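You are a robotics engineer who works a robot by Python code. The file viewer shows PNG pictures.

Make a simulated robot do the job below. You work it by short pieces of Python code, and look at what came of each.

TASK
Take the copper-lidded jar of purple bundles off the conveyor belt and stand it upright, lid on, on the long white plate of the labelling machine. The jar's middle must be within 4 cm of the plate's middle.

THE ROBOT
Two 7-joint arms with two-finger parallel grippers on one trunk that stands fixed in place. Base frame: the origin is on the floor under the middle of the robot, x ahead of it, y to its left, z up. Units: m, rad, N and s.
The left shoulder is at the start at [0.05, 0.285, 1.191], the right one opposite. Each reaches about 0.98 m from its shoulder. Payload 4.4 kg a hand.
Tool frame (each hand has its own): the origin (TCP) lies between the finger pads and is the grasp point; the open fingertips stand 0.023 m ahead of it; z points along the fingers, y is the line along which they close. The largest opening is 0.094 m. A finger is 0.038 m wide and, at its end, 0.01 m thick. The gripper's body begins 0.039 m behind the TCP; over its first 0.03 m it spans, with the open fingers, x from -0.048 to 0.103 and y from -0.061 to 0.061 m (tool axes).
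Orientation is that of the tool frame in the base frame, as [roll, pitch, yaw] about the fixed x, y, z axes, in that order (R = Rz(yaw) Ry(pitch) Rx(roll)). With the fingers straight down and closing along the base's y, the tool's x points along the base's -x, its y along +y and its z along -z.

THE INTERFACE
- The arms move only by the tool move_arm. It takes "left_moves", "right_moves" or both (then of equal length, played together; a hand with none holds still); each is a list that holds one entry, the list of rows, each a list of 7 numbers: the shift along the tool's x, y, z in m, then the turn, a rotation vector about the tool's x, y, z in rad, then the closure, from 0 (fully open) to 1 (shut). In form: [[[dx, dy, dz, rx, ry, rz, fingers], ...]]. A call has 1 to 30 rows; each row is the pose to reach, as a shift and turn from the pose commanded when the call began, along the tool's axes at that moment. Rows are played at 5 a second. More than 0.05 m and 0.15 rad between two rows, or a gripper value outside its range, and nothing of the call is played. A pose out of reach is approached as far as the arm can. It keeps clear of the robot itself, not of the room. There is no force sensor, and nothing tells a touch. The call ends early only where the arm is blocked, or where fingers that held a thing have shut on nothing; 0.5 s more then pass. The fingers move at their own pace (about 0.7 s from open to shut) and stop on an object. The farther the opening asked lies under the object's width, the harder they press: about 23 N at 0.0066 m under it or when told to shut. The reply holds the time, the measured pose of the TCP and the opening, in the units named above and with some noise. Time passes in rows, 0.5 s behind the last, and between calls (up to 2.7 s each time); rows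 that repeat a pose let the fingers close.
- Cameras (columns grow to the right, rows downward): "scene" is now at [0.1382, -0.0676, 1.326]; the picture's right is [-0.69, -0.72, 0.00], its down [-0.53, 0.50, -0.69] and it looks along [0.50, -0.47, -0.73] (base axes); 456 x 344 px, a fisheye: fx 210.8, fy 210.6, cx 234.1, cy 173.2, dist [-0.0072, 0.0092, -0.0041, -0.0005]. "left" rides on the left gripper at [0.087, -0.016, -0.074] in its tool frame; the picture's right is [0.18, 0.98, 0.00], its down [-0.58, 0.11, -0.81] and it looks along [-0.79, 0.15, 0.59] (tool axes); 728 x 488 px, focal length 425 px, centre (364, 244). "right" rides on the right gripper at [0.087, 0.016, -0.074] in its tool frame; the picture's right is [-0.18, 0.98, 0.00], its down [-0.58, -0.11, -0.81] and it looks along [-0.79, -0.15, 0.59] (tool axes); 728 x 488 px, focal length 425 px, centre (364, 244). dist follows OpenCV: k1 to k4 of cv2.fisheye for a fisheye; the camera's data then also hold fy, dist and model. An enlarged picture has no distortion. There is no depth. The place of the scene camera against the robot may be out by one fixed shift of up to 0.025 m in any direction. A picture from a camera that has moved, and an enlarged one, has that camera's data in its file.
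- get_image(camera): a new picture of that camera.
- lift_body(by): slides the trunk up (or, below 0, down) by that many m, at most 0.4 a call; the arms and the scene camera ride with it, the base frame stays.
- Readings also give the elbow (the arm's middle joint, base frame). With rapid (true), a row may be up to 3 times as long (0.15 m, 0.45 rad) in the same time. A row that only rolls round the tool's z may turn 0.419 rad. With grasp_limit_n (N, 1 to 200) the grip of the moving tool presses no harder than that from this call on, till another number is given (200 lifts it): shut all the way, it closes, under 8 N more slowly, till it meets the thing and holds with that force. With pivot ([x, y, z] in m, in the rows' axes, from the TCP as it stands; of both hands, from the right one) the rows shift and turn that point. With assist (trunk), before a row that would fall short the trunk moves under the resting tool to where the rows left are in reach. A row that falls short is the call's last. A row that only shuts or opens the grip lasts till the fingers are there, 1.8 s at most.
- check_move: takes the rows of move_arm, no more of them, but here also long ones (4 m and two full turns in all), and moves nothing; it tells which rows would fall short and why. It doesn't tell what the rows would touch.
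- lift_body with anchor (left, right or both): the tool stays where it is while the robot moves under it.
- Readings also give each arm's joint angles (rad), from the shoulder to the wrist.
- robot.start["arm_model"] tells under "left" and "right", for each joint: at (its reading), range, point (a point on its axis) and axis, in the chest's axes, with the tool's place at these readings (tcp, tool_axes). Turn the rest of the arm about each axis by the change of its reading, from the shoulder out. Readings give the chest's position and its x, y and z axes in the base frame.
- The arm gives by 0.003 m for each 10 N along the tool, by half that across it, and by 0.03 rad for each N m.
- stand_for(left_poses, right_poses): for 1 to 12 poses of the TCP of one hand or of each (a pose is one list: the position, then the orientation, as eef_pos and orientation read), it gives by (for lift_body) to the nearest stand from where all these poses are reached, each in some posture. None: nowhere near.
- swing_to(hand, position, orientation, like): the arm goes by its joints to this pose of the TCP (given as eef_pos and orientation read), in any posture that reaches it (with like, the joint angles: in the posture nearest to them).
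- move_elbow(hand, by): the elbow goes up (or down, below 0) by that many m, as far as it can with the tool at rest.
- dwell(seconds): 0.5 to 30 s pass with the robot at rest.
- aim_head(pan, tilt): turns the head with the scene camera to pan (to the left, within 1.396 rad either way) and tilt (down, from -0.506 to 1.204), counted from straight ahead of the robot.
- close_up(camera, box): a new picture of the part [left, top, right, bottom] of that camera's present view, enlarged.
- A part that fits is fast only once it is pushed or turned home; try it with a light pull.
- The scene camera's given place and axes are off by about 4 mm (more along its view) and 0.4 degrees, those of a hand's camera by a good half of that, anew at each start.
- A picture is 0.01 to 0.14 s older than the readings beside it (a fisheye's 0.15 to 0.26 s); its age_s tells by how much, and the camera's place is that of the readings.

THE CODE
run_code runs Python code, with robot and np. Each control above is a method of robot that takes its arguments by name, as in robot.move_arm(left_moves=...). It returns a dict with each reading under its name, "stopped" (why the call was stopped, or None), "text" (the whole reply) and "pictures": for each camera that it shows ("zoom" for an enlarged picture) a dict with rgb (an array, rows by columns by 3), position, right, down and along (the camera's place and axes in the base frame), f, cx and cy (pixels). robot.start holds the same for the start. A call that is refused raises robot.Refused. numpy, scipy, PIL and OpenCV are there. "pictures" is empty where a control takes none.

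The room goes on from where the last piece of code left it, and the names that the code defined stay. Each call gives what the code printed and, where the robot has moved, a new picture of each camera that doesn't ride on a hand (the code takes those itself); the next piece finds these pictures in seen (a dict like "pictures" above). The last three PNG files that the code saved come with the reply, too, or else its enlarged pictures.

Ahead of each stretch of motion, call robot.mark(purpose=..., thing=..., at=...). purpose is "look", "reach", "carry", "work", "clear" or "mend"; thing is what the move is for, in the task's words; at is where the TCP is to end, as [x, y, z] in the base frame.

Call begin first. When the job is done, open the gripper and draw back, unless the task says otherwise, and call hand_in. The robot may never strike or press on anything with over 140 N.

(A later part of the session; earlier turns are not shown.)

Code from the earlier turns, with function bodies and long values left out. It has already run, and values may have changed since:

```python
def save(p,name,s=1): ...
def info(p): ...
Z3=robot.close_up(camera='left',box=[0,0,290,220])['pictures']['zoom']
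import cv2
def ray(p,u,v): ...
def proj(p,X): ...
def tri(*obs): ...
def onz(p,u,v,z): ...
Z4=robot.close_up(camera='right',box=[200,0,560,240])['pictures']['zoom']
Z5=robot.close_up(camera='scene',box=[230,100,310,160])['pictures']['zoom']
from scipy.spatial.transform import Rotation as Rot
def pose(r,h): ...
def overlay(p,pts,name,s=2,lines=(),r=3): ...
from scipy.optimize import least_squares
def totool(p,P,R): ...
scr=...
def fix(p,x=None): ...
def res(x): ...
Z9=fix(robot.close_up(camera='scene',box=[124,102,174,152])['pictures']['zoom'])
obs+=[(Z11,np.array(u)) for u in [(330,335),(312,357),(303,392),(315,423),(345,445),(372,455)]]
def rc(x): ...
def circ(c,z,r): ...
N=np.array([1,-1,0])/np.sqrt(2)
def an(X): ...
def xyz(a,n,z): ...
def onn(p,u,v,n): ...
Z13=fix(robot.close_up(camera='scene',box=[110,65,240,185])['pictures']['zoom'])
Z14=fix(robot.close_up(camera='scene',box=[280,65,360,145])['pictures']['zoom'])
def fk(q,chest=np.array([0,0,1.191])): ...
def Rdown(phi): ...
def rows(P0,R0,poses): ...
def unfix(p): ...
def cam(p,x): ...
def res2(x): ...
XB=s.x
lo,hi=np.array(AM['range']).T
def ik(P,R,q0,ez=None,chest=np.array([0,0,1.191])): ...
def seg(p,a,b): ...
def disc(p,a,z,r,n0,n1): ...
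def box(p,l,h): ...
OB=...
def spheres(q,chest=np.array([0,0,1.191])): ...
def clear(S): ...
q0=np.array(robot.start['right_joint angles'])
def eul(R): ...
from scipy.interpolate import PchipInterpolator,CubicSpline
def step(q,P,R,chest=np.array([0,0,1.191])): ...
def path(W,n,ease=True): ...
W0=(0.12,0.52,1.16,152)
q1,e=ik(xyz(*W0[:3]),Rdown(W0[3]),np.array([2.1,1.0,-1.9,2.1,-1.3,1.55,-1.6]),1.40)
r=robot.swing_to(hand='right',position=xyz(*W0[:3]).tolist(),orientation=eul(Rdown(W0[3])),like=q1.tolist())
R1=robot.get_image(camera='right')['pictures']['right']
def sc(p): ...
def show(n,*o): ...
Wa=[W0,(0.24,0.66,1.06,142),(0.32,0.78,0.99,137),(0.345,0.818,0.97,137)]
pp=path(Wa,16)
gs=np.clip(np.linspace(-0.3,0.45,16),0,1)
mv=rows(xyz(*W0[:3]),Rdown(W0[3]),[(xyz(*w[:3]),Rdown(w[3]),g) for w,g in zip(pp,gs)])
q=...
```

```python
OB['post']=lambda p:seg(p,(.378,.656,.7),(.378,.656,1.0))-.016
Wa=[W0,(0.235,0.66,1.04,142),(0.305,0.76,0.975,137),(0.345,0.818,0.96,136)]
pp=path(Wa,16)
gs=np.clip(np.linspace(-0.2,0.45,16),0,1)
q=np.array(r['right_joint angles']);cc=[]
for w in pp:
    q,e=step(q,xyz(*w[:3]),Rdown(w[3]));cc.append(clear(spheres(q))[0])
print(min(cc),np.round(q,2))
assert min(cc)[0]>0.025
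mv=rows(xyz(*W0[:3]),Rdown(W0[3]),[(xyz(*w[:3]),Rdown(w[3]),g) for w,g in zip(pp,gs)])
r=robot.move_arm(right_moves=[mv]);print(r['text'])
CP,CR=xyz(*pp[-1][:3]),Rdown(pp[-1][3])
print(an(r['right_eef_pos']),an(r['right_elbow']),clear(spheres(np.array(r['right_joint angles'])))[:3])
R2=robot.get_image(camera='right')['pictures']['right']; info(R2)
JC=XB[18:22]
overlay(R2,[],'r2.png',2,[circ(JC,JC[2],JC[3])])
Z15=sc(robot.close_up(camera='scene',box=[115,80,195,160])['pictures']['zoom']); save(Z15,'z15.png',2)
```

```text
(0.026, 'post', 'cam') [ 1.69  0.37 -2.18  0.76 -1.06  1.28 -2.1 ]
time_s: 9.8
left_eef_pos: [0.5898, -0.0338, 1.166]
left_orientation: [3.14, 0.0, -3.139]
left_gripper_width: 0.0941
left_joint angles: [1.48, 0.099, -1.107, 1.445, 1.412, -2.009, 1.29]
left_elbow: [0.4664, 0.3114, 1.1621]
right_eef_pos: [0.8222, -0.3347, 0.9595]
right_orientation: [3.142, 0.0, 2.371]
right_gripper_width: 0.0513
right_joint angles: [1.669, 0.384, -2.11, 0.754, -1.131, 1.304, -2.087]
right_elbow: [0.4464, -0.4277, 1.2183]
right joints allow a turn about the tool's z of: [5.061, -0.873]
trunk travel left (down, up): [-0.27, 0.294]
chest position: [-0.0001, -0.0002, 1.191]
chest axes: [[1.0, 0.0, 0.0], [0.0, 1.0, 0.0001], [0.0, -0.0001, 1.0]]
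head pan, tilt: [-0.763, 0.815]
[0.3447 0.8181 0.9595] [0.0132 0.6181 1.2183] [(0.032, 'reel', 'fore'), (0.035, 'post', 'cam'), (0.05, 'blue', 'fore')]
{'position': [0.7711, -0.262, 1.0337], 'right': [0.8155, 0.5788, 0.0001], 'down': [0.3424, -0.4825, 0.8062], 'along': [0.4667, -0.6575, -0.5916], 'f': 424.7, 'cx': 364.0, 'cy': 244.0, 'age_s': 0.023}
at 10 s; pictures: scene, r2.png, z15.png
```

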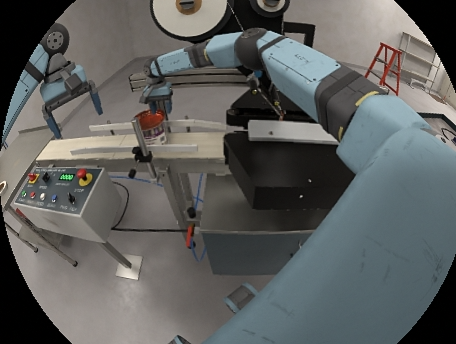

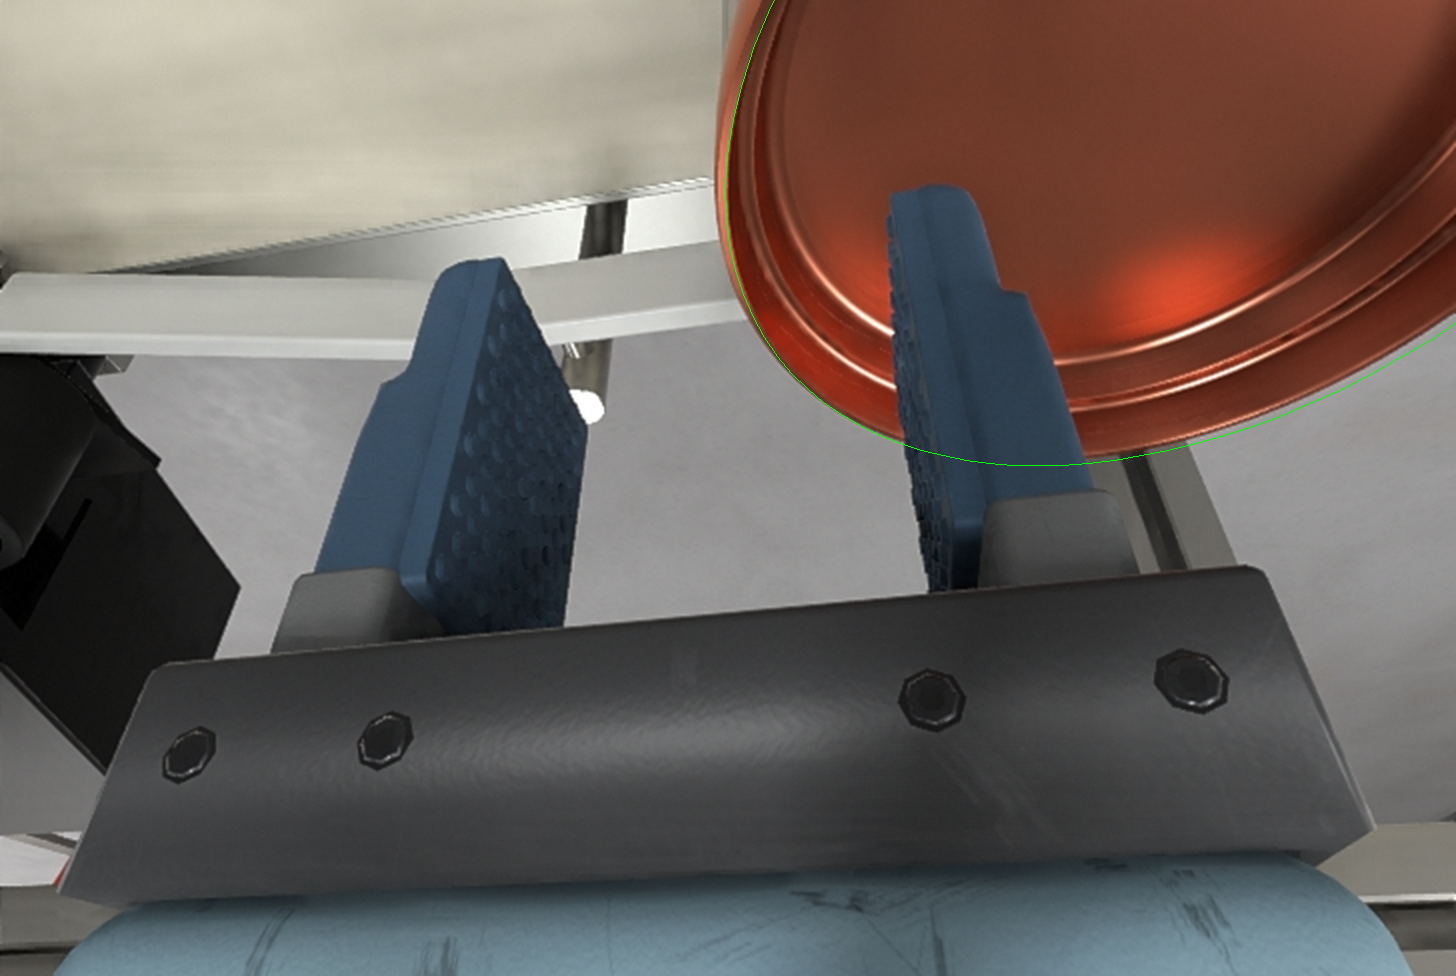

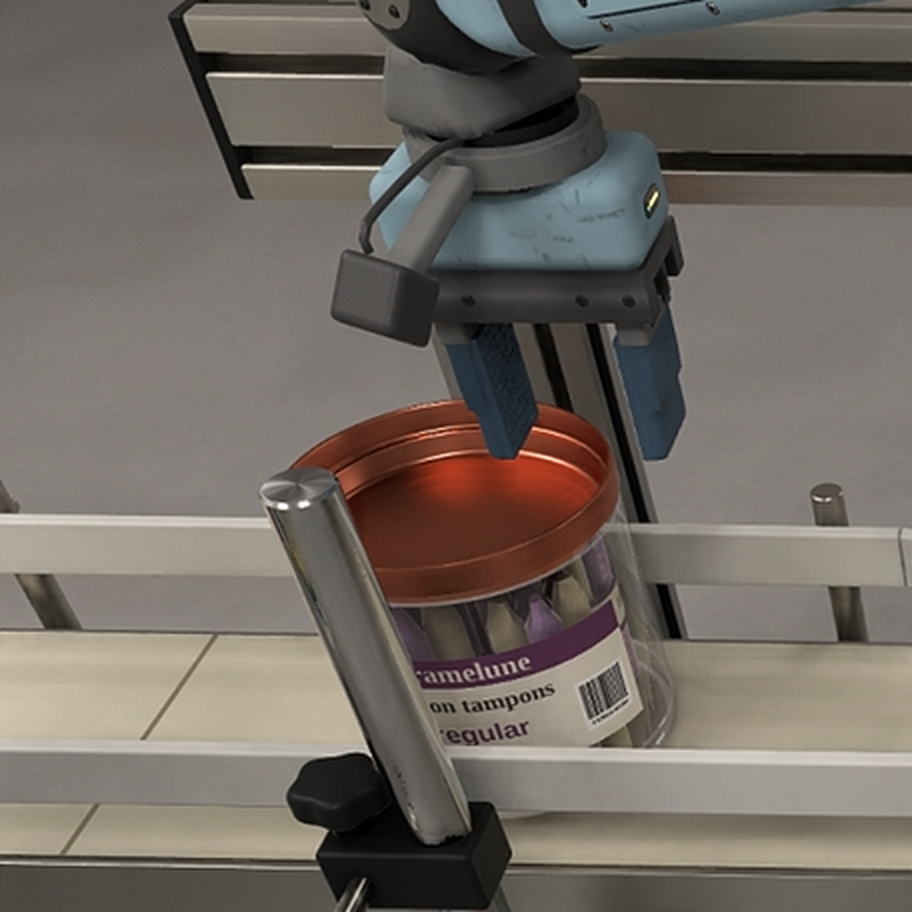

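```python
Z16=robot.close_up(camera='right',box=[340,0,728,260])['pictures']['zoom']; info(Z16); save(Z16,'z16.png',2)
for (X,_),uv in zip(scr,[(628,302),(583,301),(468,301)]):
    print(proj(Z15,CP+CR@X)*2,uv)
rim2=[(R2,np.array(u)/2) for u in [(765,0),(735,80),(719,170),(725,260),(755,335),(810,398),(890,441),(1100,457),(1200,441),(1330,388),(1450,315)]]
rimS=[(sc(p),uv) for p,uv in obs[:12]]
def fit(ob,x0,fixed=None):
    def f(x):
        xx=x if fixed is None else np.r_[fixed,x]
        return [np.linalg.norm(onz(p,*uv,xx[2])[:2]-xx[:2])-xx[3] for p,uv in ob]
    s=least_squares(f,x0);return s.x,np.round(s.fun*1000,1)
x,e=fit(rim2+rimS,JC);print(x,an(x[:3]),e);J2=x
ledge=[(R2,np.array(u)/2) for u in [(752,130),(760,220),(800,315),(880,380),(1100,408),(1200,387),(1290,345),(1440,222)]]+[(sc(Z9),np.array(u)/2) for u in [(320,315),(420,268),(540,246),(640,255),(700,282)]]
print('ledge',fit(ledge,[0.9,0.065],J2[:2]))
fl=[(R2,np.array(u)/2) for u in [(775,130),(790,225),(830,290),(885,332),(1080,362),(1180,345),(1280,295),(1440,150)]]+[(sc(Z9),np.array(u)/2) for u in [(320,355),(420,308),(540,287),(640,295),(700,320)]]
print('floor',fit(fl,[0.89,0.06],J2[:2]))
band=[(sc(Z9),np.array(u)/2) for u in [(380,535),(480,532),(580,505),(680,450),(735,400)]]
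print('band',fit(band,[0.9,0.069],J2[:2]))
ls=[circ(J2,J2[2],J2[3]),circ(J2,0.785,J2[3]-0.001)]
overlay(Z15,[],'a.png',2,ls)
```

```text
{'position': [0.7711, -0.262, 1.0337], 'right': [0.8155, 0.5788, 0.0001], 'down': [0.3424, -0.4825, 0.8062], 'along': [0.4667, -0.6575, -0.5916], 'f': 796.8, 'cx': 45.0, 'cy': 457.8, 'age_s': 0.023}
[[633.70545499 305.57276239]] (628, 302)
[[584.3519276  305.52940942]] (583, 301)
[[470.19618813 305.71312149]] (468, 301)
[ 0.87178515 -0.28720312  0.91829056  0.06926825] [0.4134 0.8195 0.9183] [-0.6 -0.5 -0.3  0.1  0.4  0.8  0.5 -0.8  0.7 -0.8 -1.8  0.7  0.7  0.5
 -0.5  0.4 -0.1  0.5  0.  -1.  -0.2  0.3  1. ]
ledge (array([0.90685542, 0.06422858]), array([-0.5, -0.8,  0.2,  0.7,  1.5,  2.7,  1.1, -4. , -4.2, -1.1,  1.6,
        1.8,  1. ]))
floor (array([0.8976373 , 0.06001538]), array([-0.5, -0.1, -0. , -0.2, -0.2,  2.2,  0.9, -2.2, -0.8, -0.6, -0.3,
        0.5,  1.3]))
band (array([0.89967489, 0.06529216]), array([ 1.1,  1.1, -0.6, -2.1,  0.5]))
at 10 s; pictures: z16.png, a.png
```

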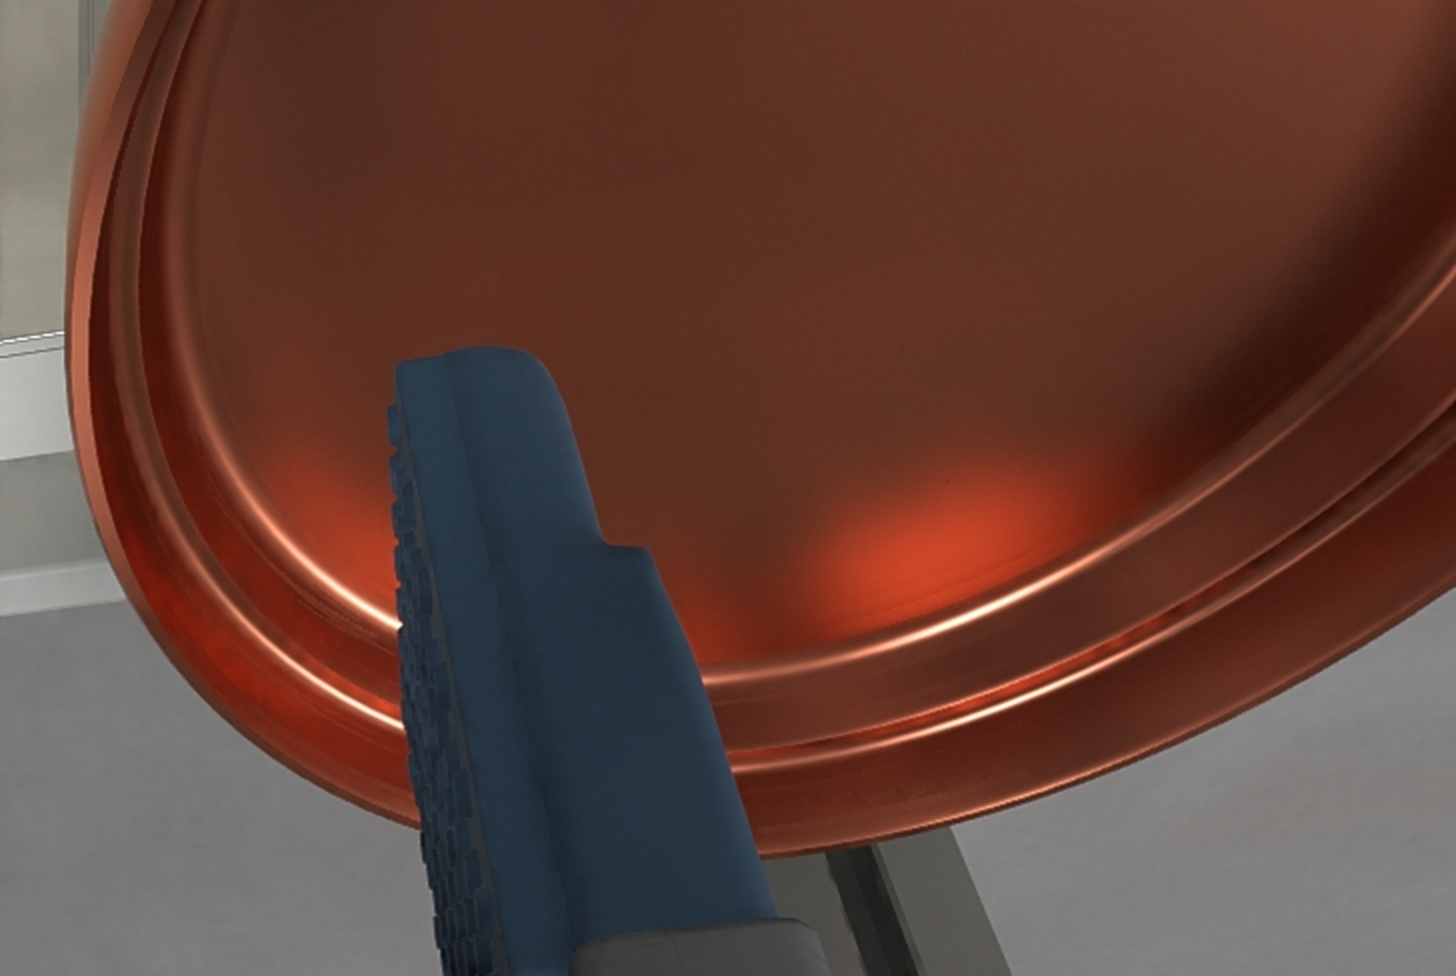

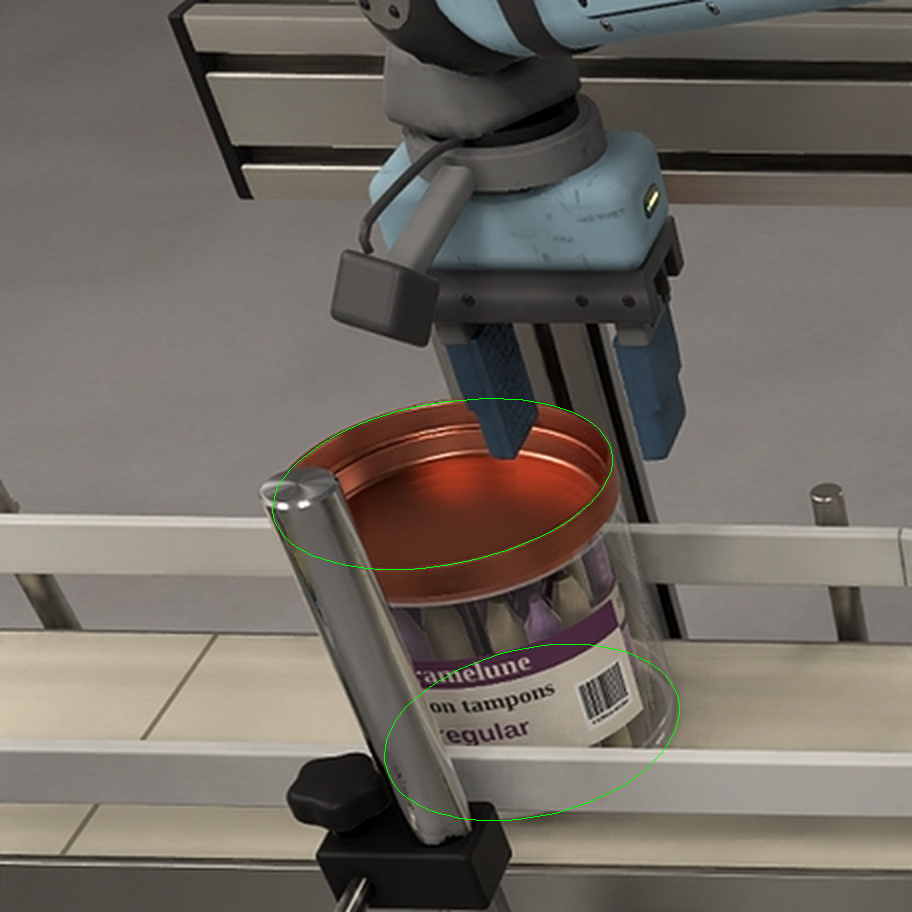

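```python
Rg=Rdown(136)
G=np.array([J2[0],J2[1],0.920])-0.0643*Rg[:,1]-0.0005*N
print(an(G))
ts=[0.2,0.5,0.75,0.92,1.0]
poses=[(np.r_[CP[:2]+min(1,1.5*t)*(G-CP)[:2],CP[2]+t*(G[2]-CP[2])],Rg,0.45+0.25*t) for t in ts]
robot.mark(purpose='reach',thing='copper-lidded jar of purple bundles',at=G.tolist())
r=robot.move_arm(right_moves=[rows(CP,CR,poses)]);CP,CR=G,Rg
print(r['stopped'],an(r['right_eef_pos']),r['right_orientation'],r['right_gripper_width'])
if r['stopped'] is None and abs(r['right_eef_pos'][2]-G[2])<0.002:
    r=robot.move_arm(right_moves=[[[0,0,0,0,0,0,1.0]]]);print(r['text'])
R3=robot.get_image(camera='right')['pictures']['right']
overlay(R3,[],'r3.png',2,[circ(J2,J2[2],J2[3])])
Z17=sc(robot.close_up(camera='scene',box=[115,80,195,160])['pictures']['zoom']); save(Z17,'z17.png',2)
Z18=robot.close_up(camera='left',box=[0,20,200,260])['pictures']['zoom']; save(Z18,'z18.png',1)
```

```text
[0.3491 0.8202 0.92  ]
None [0.349  0.8197 0.9195] [3.142, 0.0, 2.371] 0.027
time_s: 12.0
left_eef_pos: [0.5897, -0.0338, 1.166]
left_orientation: [3.14, 0.0, -3.139]
left_gripper_width: 0.0941
left_joint angles: [1.48, 0.099, -1.107, 1.445, 1.412, -2.009, 1.29]
left_elbow: [0.4664, 0.3114, 1.1621]
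right_eef_pos: [0.8264, -0.3329, 0.9196]
right_orientation: [3.14, 0.0, 2.371]
right_gripper_width: 0.0125
right_joint angles: [1.599, 0.356, -2.1, 0.689, -1.138, 1.269, -2.112]
right_elbow: [0.4514, -0.4147, 1.1935]
right joints allow a turn about the tool's z of: [5.236, -0.873]
trunk travel left (down, up): [-0.27, 0.294]
chest position: [-0.0002, -0.0001, 1.191]
chest axes: [[1.0, 0.0, 0.0001], [0.0, 1.0, 0.0], [-0.0001, 0.0, 1.0]]
head pan, tilt: [-0.763, 0.815]
at 12 s; pictures: scene, r3.png, z17.png, z18.png
```

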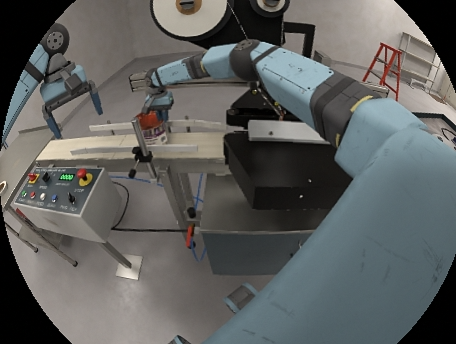

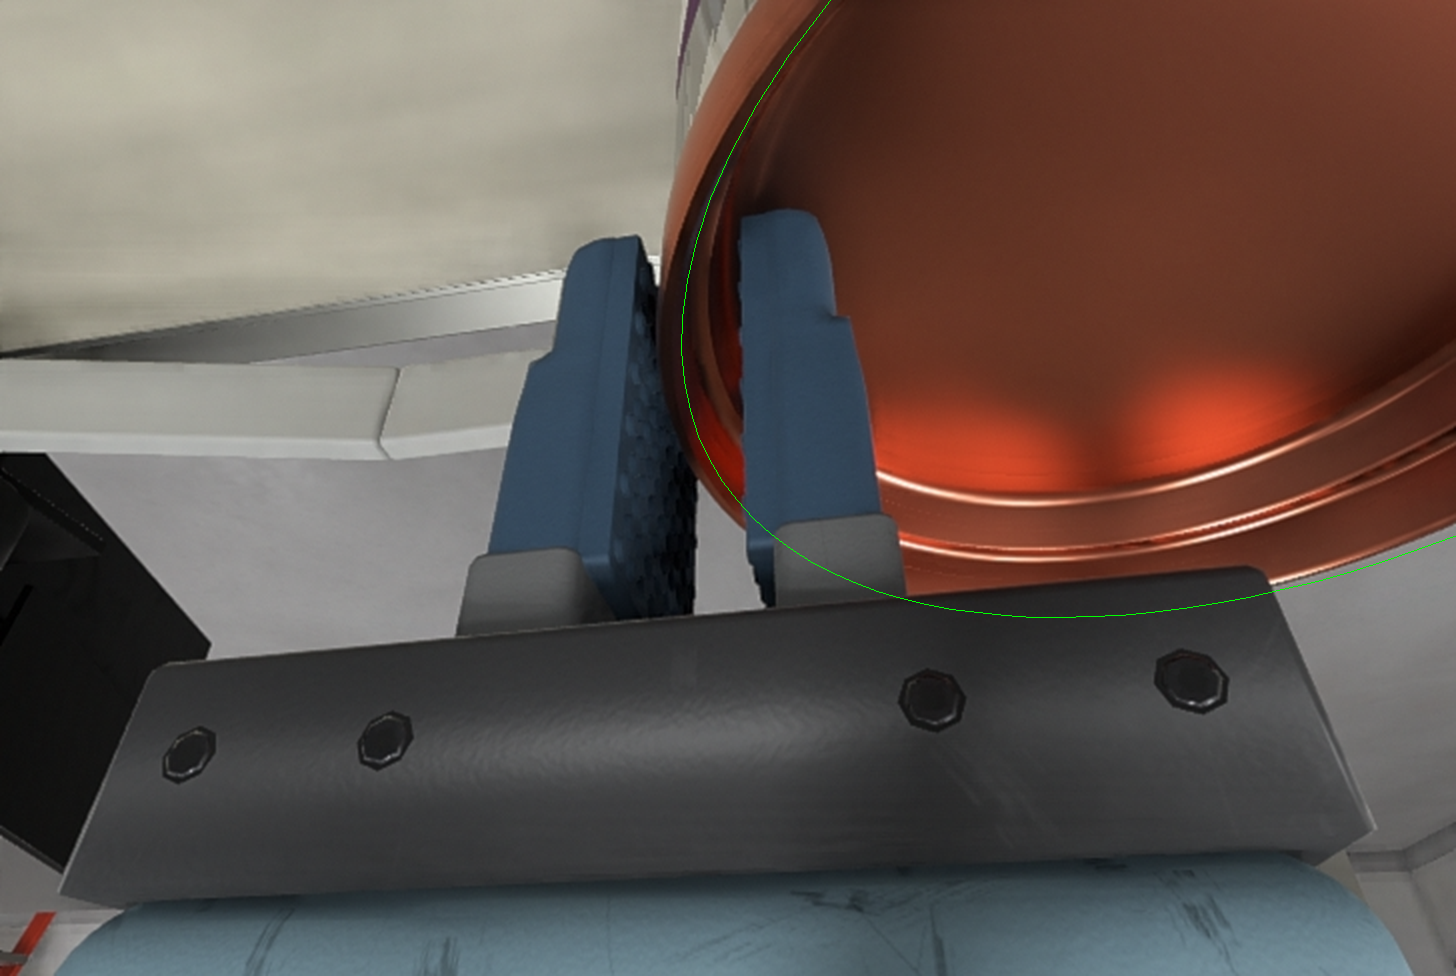

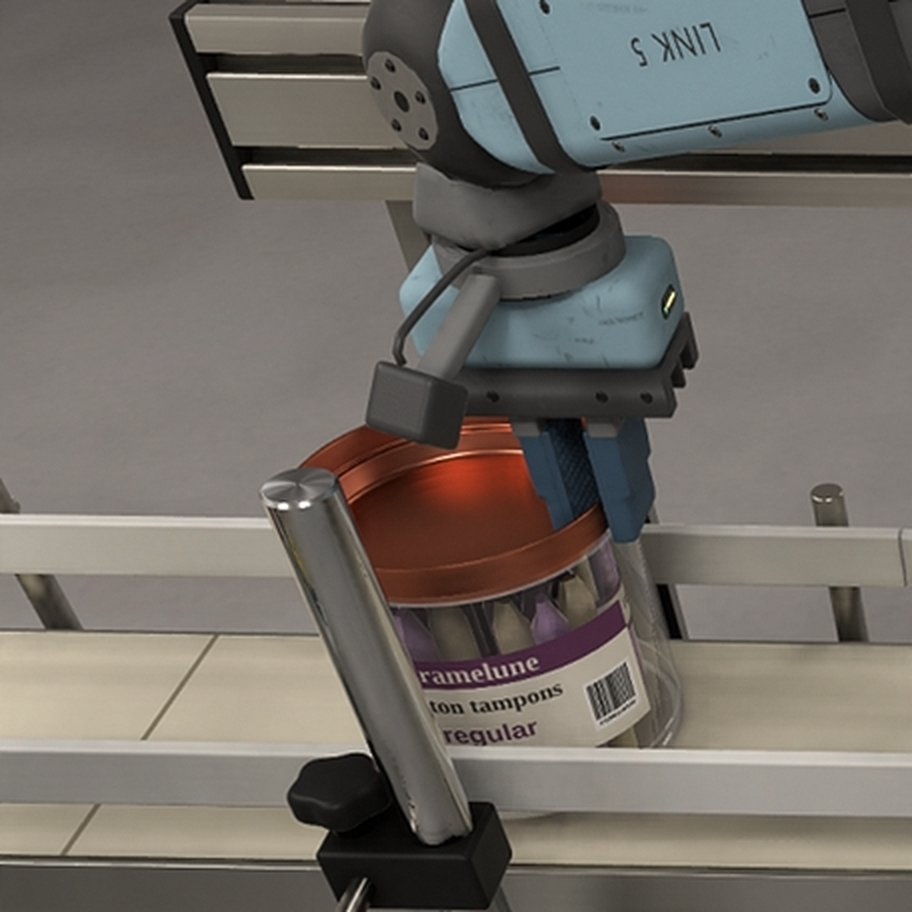

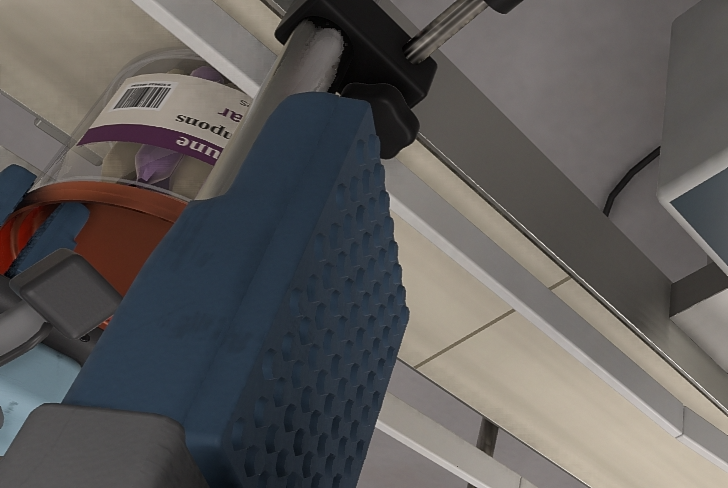

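```python
OFF=0.0643
OB['rail']=lambda p:box(p,(.2,.72,.8),(.8,.733,.843))
OB['cyl']=lambda p:box(p,(-.52,.73,.94),(-.32,.9,1.12))
def tcp(w):
    R=Rdown(w[3]);return xyz(*w[:3])-OFF*R[:,1],R
def jar(P,R):
    c=P+OFF*R[:,1]
    return [(c+np.array([.069*np.cos(t),.069*np.sin(t),z]),0.0,'jar') for t in np.linspace(0,2*np.pi,24,endpoint=False) for z in np.linspace(-0.135,0,8)]
w0=tuple(an(CP+OFF*CR[:,1]))+(136,);print(w0)
for n in (0.76,0.78,0.81): print('sensor',an(onn(sc(Z14),370/2,610/2,n)),an(onn(sc(Z14),410/2,510/2,n)),'pad',an(onn(sc(Z14),480/2,678/2,n)))
Wc=[(w0[0],w0[1],0.95,136),(0.408,0.81,0.993,128),(0.365,0.78,1.012,112),(0.285,0.725,1.04,102),(0.20,0.64,1.09,100),(0.03,0.585,1.11,100),(-0.12,0.61,1.11,97),(-0.21,0.67,1.10,92),(-0.236,0.707,1.085,90),(-0.236,0.707,1.067,90)]
pp=path(Wc,29,False)
q=np.array(r['right_joint angles'])
for w in pp:
    P,R=tcp(w);q,e=step(q,P,R);print(np.round(w,3).tolist(),np.round(q,2),round(e,4),an(fk(q)[2][3]),clear(spheres(q))[:1],clear(jar(P,R))[:1])
print(robot.check_move(right_moves=[rows(CP,CR,[(*tcp(w),1) for w in pp])])['text'])
```

```text
(np.float64(0.4134), np.float64(0.819), np.float64(0.92), 136)
sensor [-0.2378  0.76    0.9763] [-0.2395  0.76    1.0192] pad [-0.2936  0.76    0.9458]
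sensor [-0.247   0.78    0.9652] [-0.2487  0.78    1.0094] pad [-0.3046  0.78    0.9337]
sensor [-0.2608  0.81    0.9485] [-0.2626  0.81    0.9947] pad [-0.3211  0.81    0.9155]
[0.411, 0.814, 0.981, 131.319] [ 1.7   0.4  -2.11  0.8  -1.13  1.32 -1.98] 0.0 [0.0074 0.6175 1.2336] [(0.023, 'reel', 'fore')] [(0.013, 'rail', 'jar')]
[0.404, 0.806, 0.998, 125.102] [ 1.76  0.43 -2.12  0.91 -1.14  1.32 -1.81] 0.0 [-0.009   0.622   1.2526] [(0.017, 'reel', 'fore')] [(0.02, 'rail', 'jar')]
[0.382, 0.791, 1.007, 116.626] [ 1.82  0.5  -2.15  1.08 -1.15  1.28 -1.58] 0.0 [-0.0384  0.6289  1.2735] [(0.019, 'reel', 'fore')] [(0.029, 'rail', 'jar')]
[0.359, 0.776, 1.014, 110.814] [ 1.88  0.56 -2.18  1.23 -1.16  1.26 -1.41] 0.0 [-0.0656  0.6329  1.2904] [(0.025, 'reel', 'fore')] [(0.036, 'rail', 'jar')]
[0.336, 0.761, 1.022, 106.994] [ 1.93  0.61 -2.2   1.35 -1.18  1.25 -1.29] 0.0 [-0.0908  0.6348  1.304 ] [(0.034, 'reel', 'fore')] [(0.029, 'post', 'jar')]
[0.312, 0.745, 1.03, 104.028] [ 1.98  0.66 -2.22  1.47 -1.19  1.24 -1.18] 0.0 [-0.116   0.6353  1.3155] [(0.04, 'reel', 'wrist')] [(0.027, 'post', 'jar')]
[0.29, 0.729, 1.038, 102.217] [ 2.03  0.71 -2.24  1.57 -1.21  1.24 -1.11] 0.0 [-0.1402  0.6346  1.325 ] [(0.051, 'reel', 'wrist')] [(0.03, 'post', 'jar')]
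[0.27, 0.71, 1.048, 101.416] [ 2.08  0.76 -2.25  1.67 -1.22  1.24 -1.05] 0.0 [-0.1628  0.6325  1.3334] [(0.057, 'reel2', 'fore')] [(0.037, 'post', 'jar')]
[0.251, 0.69, 1.061, 100.787] [ 2.13  0.8  -2.26  1.76 -1.23  1.25 -0.99] 0.0 [-0.1838  0.6291  1.3416] [(0.064, 'reel2', 'fore')] [(0.046, 'post', 'jar')]
[0.233, 0.668, 1.074, 100.323] [ 2.18  0.84 -2.27  1.84 -1.23  1.27 -0.93] 0.0 [-0.204   0.625   1.3483] [(0.074, 'reel2', 'fore')] [(0.06, 'house', 'jar')]
[0.214, 0.65, 1.085, 100.055] [ 2.23  0.88 -2.27  1.92 -1.24  1.29 -0.89] 0.0 [-0.2249  0.6208  1.3521] [(0.084, 'lefthand', 'cam')] [(0.05, 'house', 'jar')]
[0.193, 0.636, 1.092, 100.0] [ 2.27  0.93 -2.28  2.   -1.25  1.31 -0.87] 0.0 [-0.2482  0.6169  1.3513] [(0.094, 'reel2', 'fore')] [(0.044, 'house', 'jar')]
[0.168, 0.623, 1.097, 100.0] [ 2.32  0.99 -2.3   2.07 -1.26  1.33 -0.85] 0.0 [-0.2748  0.6121  1.3467] [(0.106, 'reel2', 'fore')] [(0.047, 'house', 'jar')]
[0.141, 0.611, 1.101, 100.0] [ 2.36  1.06 -2.31  2.14 -1.27  1.37 -0.83] 0.0 [-0.3041  0.6059  1.3379] [(0.113, 'blue', 'body')] [(0.051, 'house', 'jar')]
[0.112, 0.6, 1.105, 100.0] [ 2.42  1.14 -2.33  2.21 -1.29  1.41 -0.82] 0.0 [-0.3354  0.5982  1.3238] [(0.106, 'blue', 'body')] [(0.055, 'house', 'jar')]
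[0.083, 0.592, 1.108, 100.0] [ 2.47  1.23 -2.34  2.27 -1.3   1.47 -0.83] 0.0 [-0.3675  0.5886  1.303 ] [(0.1, 'blue', 'body')] [(0.05, 'plate', 'jar')]
[0.054, 0.587, 1.11, 100.0] [ 2.53  1.33 -2.36  2.32 -1.32  1.55 -0.84] 0.0 [-0.3987  0.5771  1.2744] [(0.096, 'blue', 'body')] [(0.046, 'plate', 'jar')]
[0.025, 0.585, 1.11, 99.995] [ 2.58  1.45 -2.36  2.36 -1.35  1.64 -0.87] 0.0 [-0.4266  0.5636  1.2384] [(0.094, 'blue', 'body')] [(0.044, 'plate', 'jar')]
[-0.004, 0.587, 1.11, 99.779] [ 2.62  1.57 -2.35  2.38 -1.38  1.75 -0.91] 0.0 [-0.4498  0.5472  1.1955] [(0.094, 'blue', 'finger')] [(0.043, 'blue', 'jar')]
[-0.034, 0.59, 1.11, 99.301] [ 2.65  1.7  -2.32  2.4  -1.41  1.87 -0.96] 0.0 [-0.4666  0.5281  1.1497] [(0.097, 'blue', 'finger')] [(0.043, 'plate', 'jar')]
[-0.063, 0.596, 1.11, 98.633] [ 2.67  1.82 -2.27  2.4  -1.44  1.99 -1.02] 0.0 [-0.477   0.5075  1.1078] [(0.105, 'blue', 'finger')] [(0.043, 'plate', 'jar')]
[-0.092, 0.602, 1.11, 97.849] [ 2.51  1.88 -2.09  2.39 -1.45  2.01 -1.09] 0.0162 [-0.4937  0.4826  1.0954] [(0.115, 'blue', 'finger')] [(0.043, 'plate', 'jar')]
[-0.119, 0.61, 1.11, 97.021] [ 2.34  1.93 -1.91  2.38 -1.46  2.01 -1.17] 0.0144 [-0.5117  0.4569  1.0962] [(0.121, 'house', 'upper')] [(0.043, 'plate', 'jar')]
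[-0.146, 0.621, 1.109, 95.954] [ 2.22  1.98 -1.79  2.35 -1.47  2.01 -1.25] 0.0074 [-0.5258  0.4338  1.098 ] [(0.123, 'house', 'upper')] [(0.042, 'plate', 'jar')]
[-0.171, 0.637, 1.107, 94.542] [ 2.16  2.02 -1.74  2.3  -1.5   2.01 -1.33] 0.0027 [-0.5351  0.4158  1.0976] [(0.124, 'house', 'upper')] [(0.04, 'plate', 'jar')]
[-0.195, 0.655, 1.103, 93.038] [ 2.13  2.05 -1.72  2.25 -1.54  2.01 -1.39] 0.0006 [-0.5398  0.4043  1.0954] [(0.11, 'cyl', 'body')] [(0.036, 'plate', 'jar')]
[-0.215, 0.676, 1.099, 91.648] [ 2.13  2.06 -1.72  2.19 -1.58  2.   -1.45] 0.0 [-0.5417  0.399   1.0934] [(0.082, 'cyl', 'body')] [(0.032, 'plate', 'jar')]
[-0.234, 0.703, 1.09, 90.192] [ 2.12  2.06 -1.74  2.11 -1.62  1.98 -1.51] 0.0 [-0.5419  0.3994  1.0949] [(0.05, 'cyl', 'body')] [(0.022, 'cyl', 'jar')]
[-0.236, 0.707, 1.067, 90.0] [ 2.11  2.08 -1.78  2.1  -1.66  1.92 -1.53] 0.0 [-0.5443  0.3919  1.0923] [(0.039, 'cyl', 'body')] [(0.0, 'plate', 'jar')]
every row is in reach
at 12 s; pictures: scene
```

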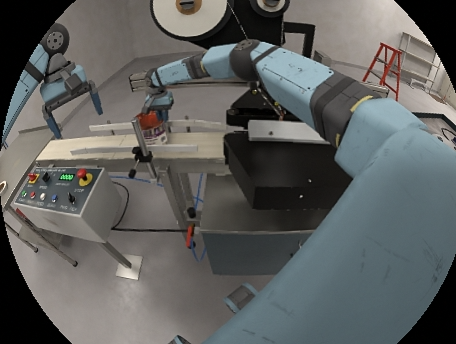

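```python
Pend,_=tcp((-0.236,0.705,1.067,90))
robot.mark(purpose='carry',thing='copper-lidded jar of purple bundles',at=Pend.tolist())
poses=[(CP+np.array([0,0,dz]),CR,1) for dz in (0.003,0.009,0.018,0.028,0.035)]
r=robot.move_arm(right_moves=[rows(CP,CR,poses)]);CP=poses[-1][0]
print(r['stopped'],an(r['right_eef_pos']),r['right_orientation'],r['right_gripper_width'],r['right_joint angles'],an(r['right_elbow']))
R4=robot.get_image(camera='right')['pictures']['right'];save(R4,'r4.png',2)
Z19=sc(robot.close_up(camera='scene',box=[115,80,195,160])['pictures']['zoom'])
overlay(Z19,[],'z19.png',2,[circ(J2,J2[2]+.035,J2[3]),circ(J2,0.785+.035,J2[3]-0.001)])
Z20=robot.close_up(camera='left',box=[0,20,200,260])['pictures']['zoom']; save(Z20,'z20.png',1)
```

```text
None [0.3502 0.8204 0.9548] [-3.14, -0.002, 2.371] 0.0124 [1.648, 0.368, -2.091, 0.716, -1.141, 1.314, -2.1] [0.019  0.6153 1.2115]
at 13 s; pictures: scene, r4.png, z19.png, z20.png
```

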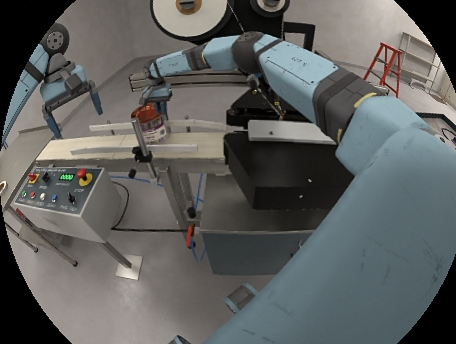

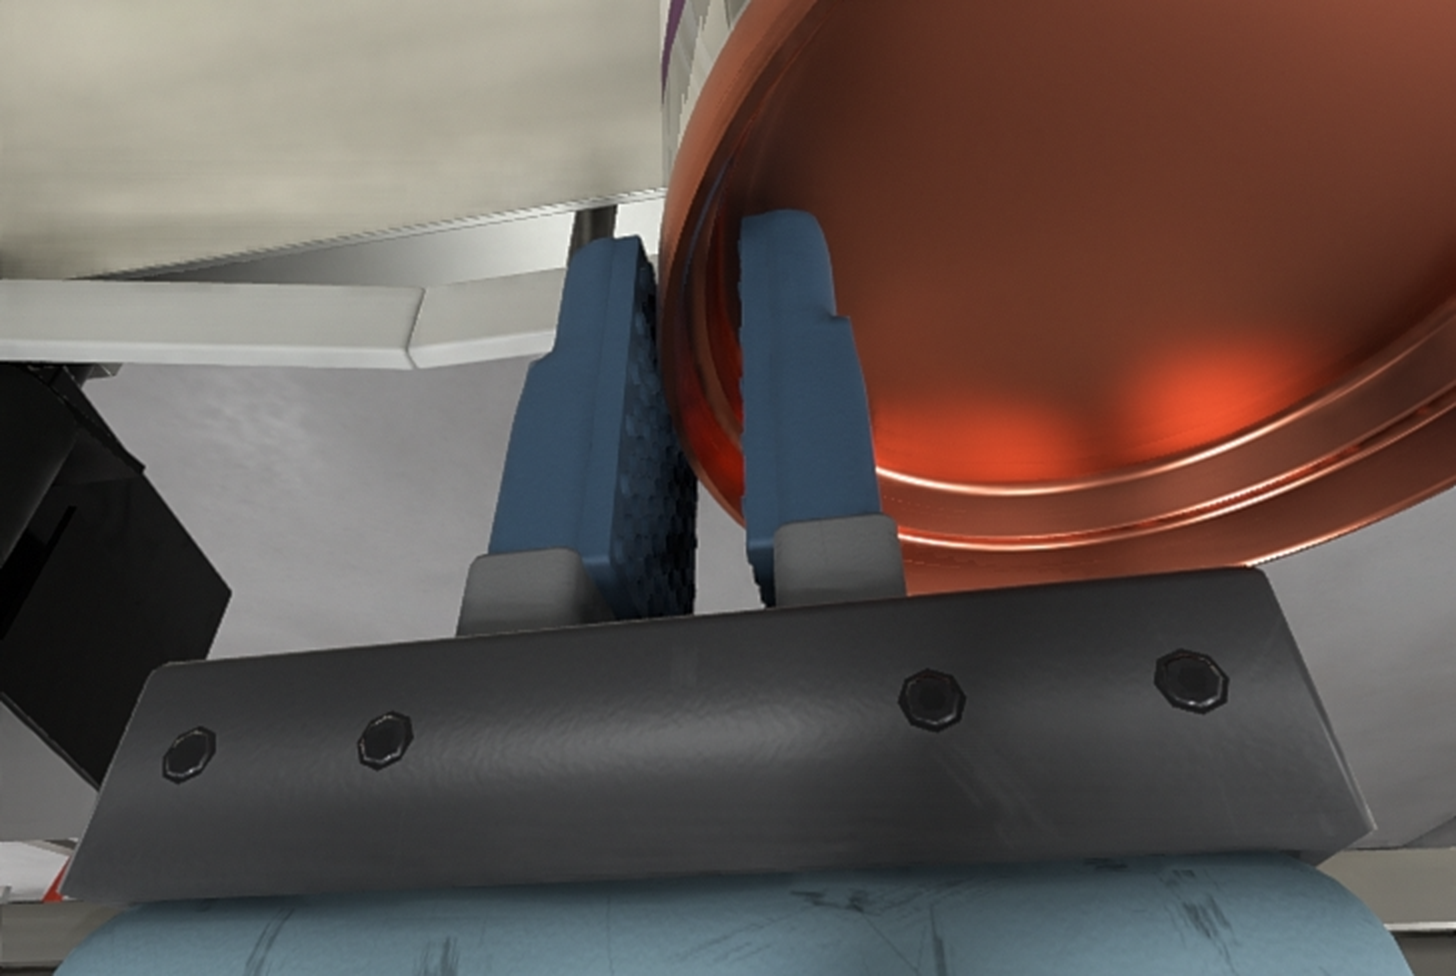

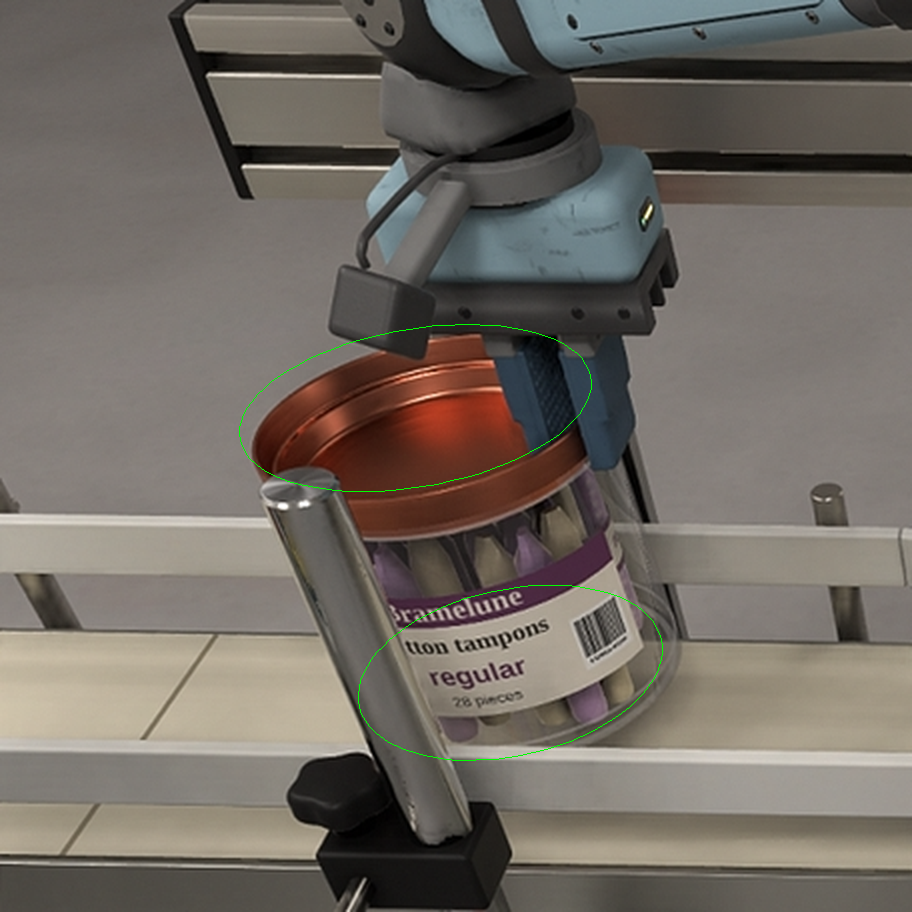

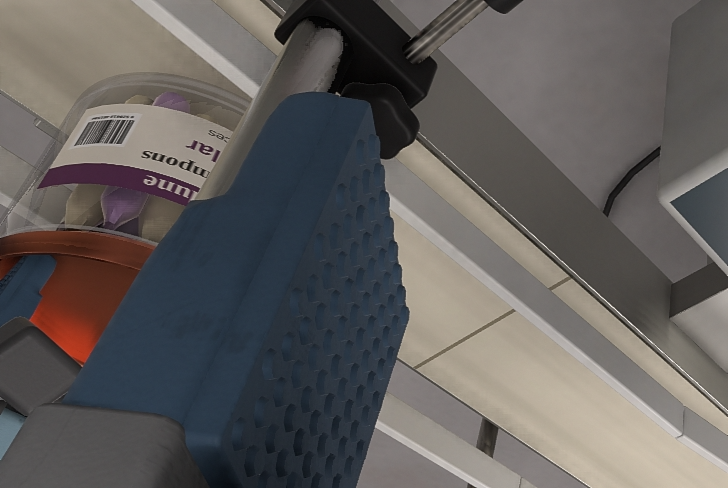

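```python
g=robot.get_image(camera='right');R5=g['pictures']['right'];print(g.get('time_s'),g['text'][:200])
a_=cv2.cvtColor(R4['rgb'],cv2.COLOR_RGB2GRAY).astype(np.float32);b_=cv2.cvtColor(R5['rgb'],cv2.COLOR_RGB2GRAY).astype(np.float32)
print(cv2.phaseCorrelate(a_[130:280,560:728],b_[130:280,560:728]))
def edge(p):
    im=p['rgb'].astype(float);o=[]
    for u in (660,690,724):
        red=(im[150:300,u,0]-im[150:300,u,2])>25;o.append(150+np.nonzero(red)[0].max())
    return o
print(edge(R3),edge(R4),edge(R5))
def jarlines(P,R,tilt,H=0.132):
    piv=np.array([0,0,0.017]);M=Rot.from_rotvec([np.radians(tilt),0,0]).as_matrix()
    return [[P+R@(piv+M@(np.array([rr*np.cos(t),0.0632+rr*np.sin(t),z])-piv)) for t in np.linspace(0,2*np.pi,80)] for z,rr in ((0.003,.0695),(0.003+H,.068))]
overlay(Z19,[],'a.png',2,jarlines(CP,CR,4.5))
overlay(R5,[],'b.png',2,jarlines(CP,CR,4.5)[:1])
overlay(Z17,[],'c.png',2,jarlines(G,CR,0))
```

```text
None taken
((0.014047626924238443, -0.010734791925230525), 0.9679246378298159)
[np.int64(286), np.int64(276), np.int64(262)] [np.int64(271), np.int64(259), np.int64(243)] [np.int64(271), np.int64(259), np.int64(243)]
at 13 s; pictures: a.png, b.png, c.png
```

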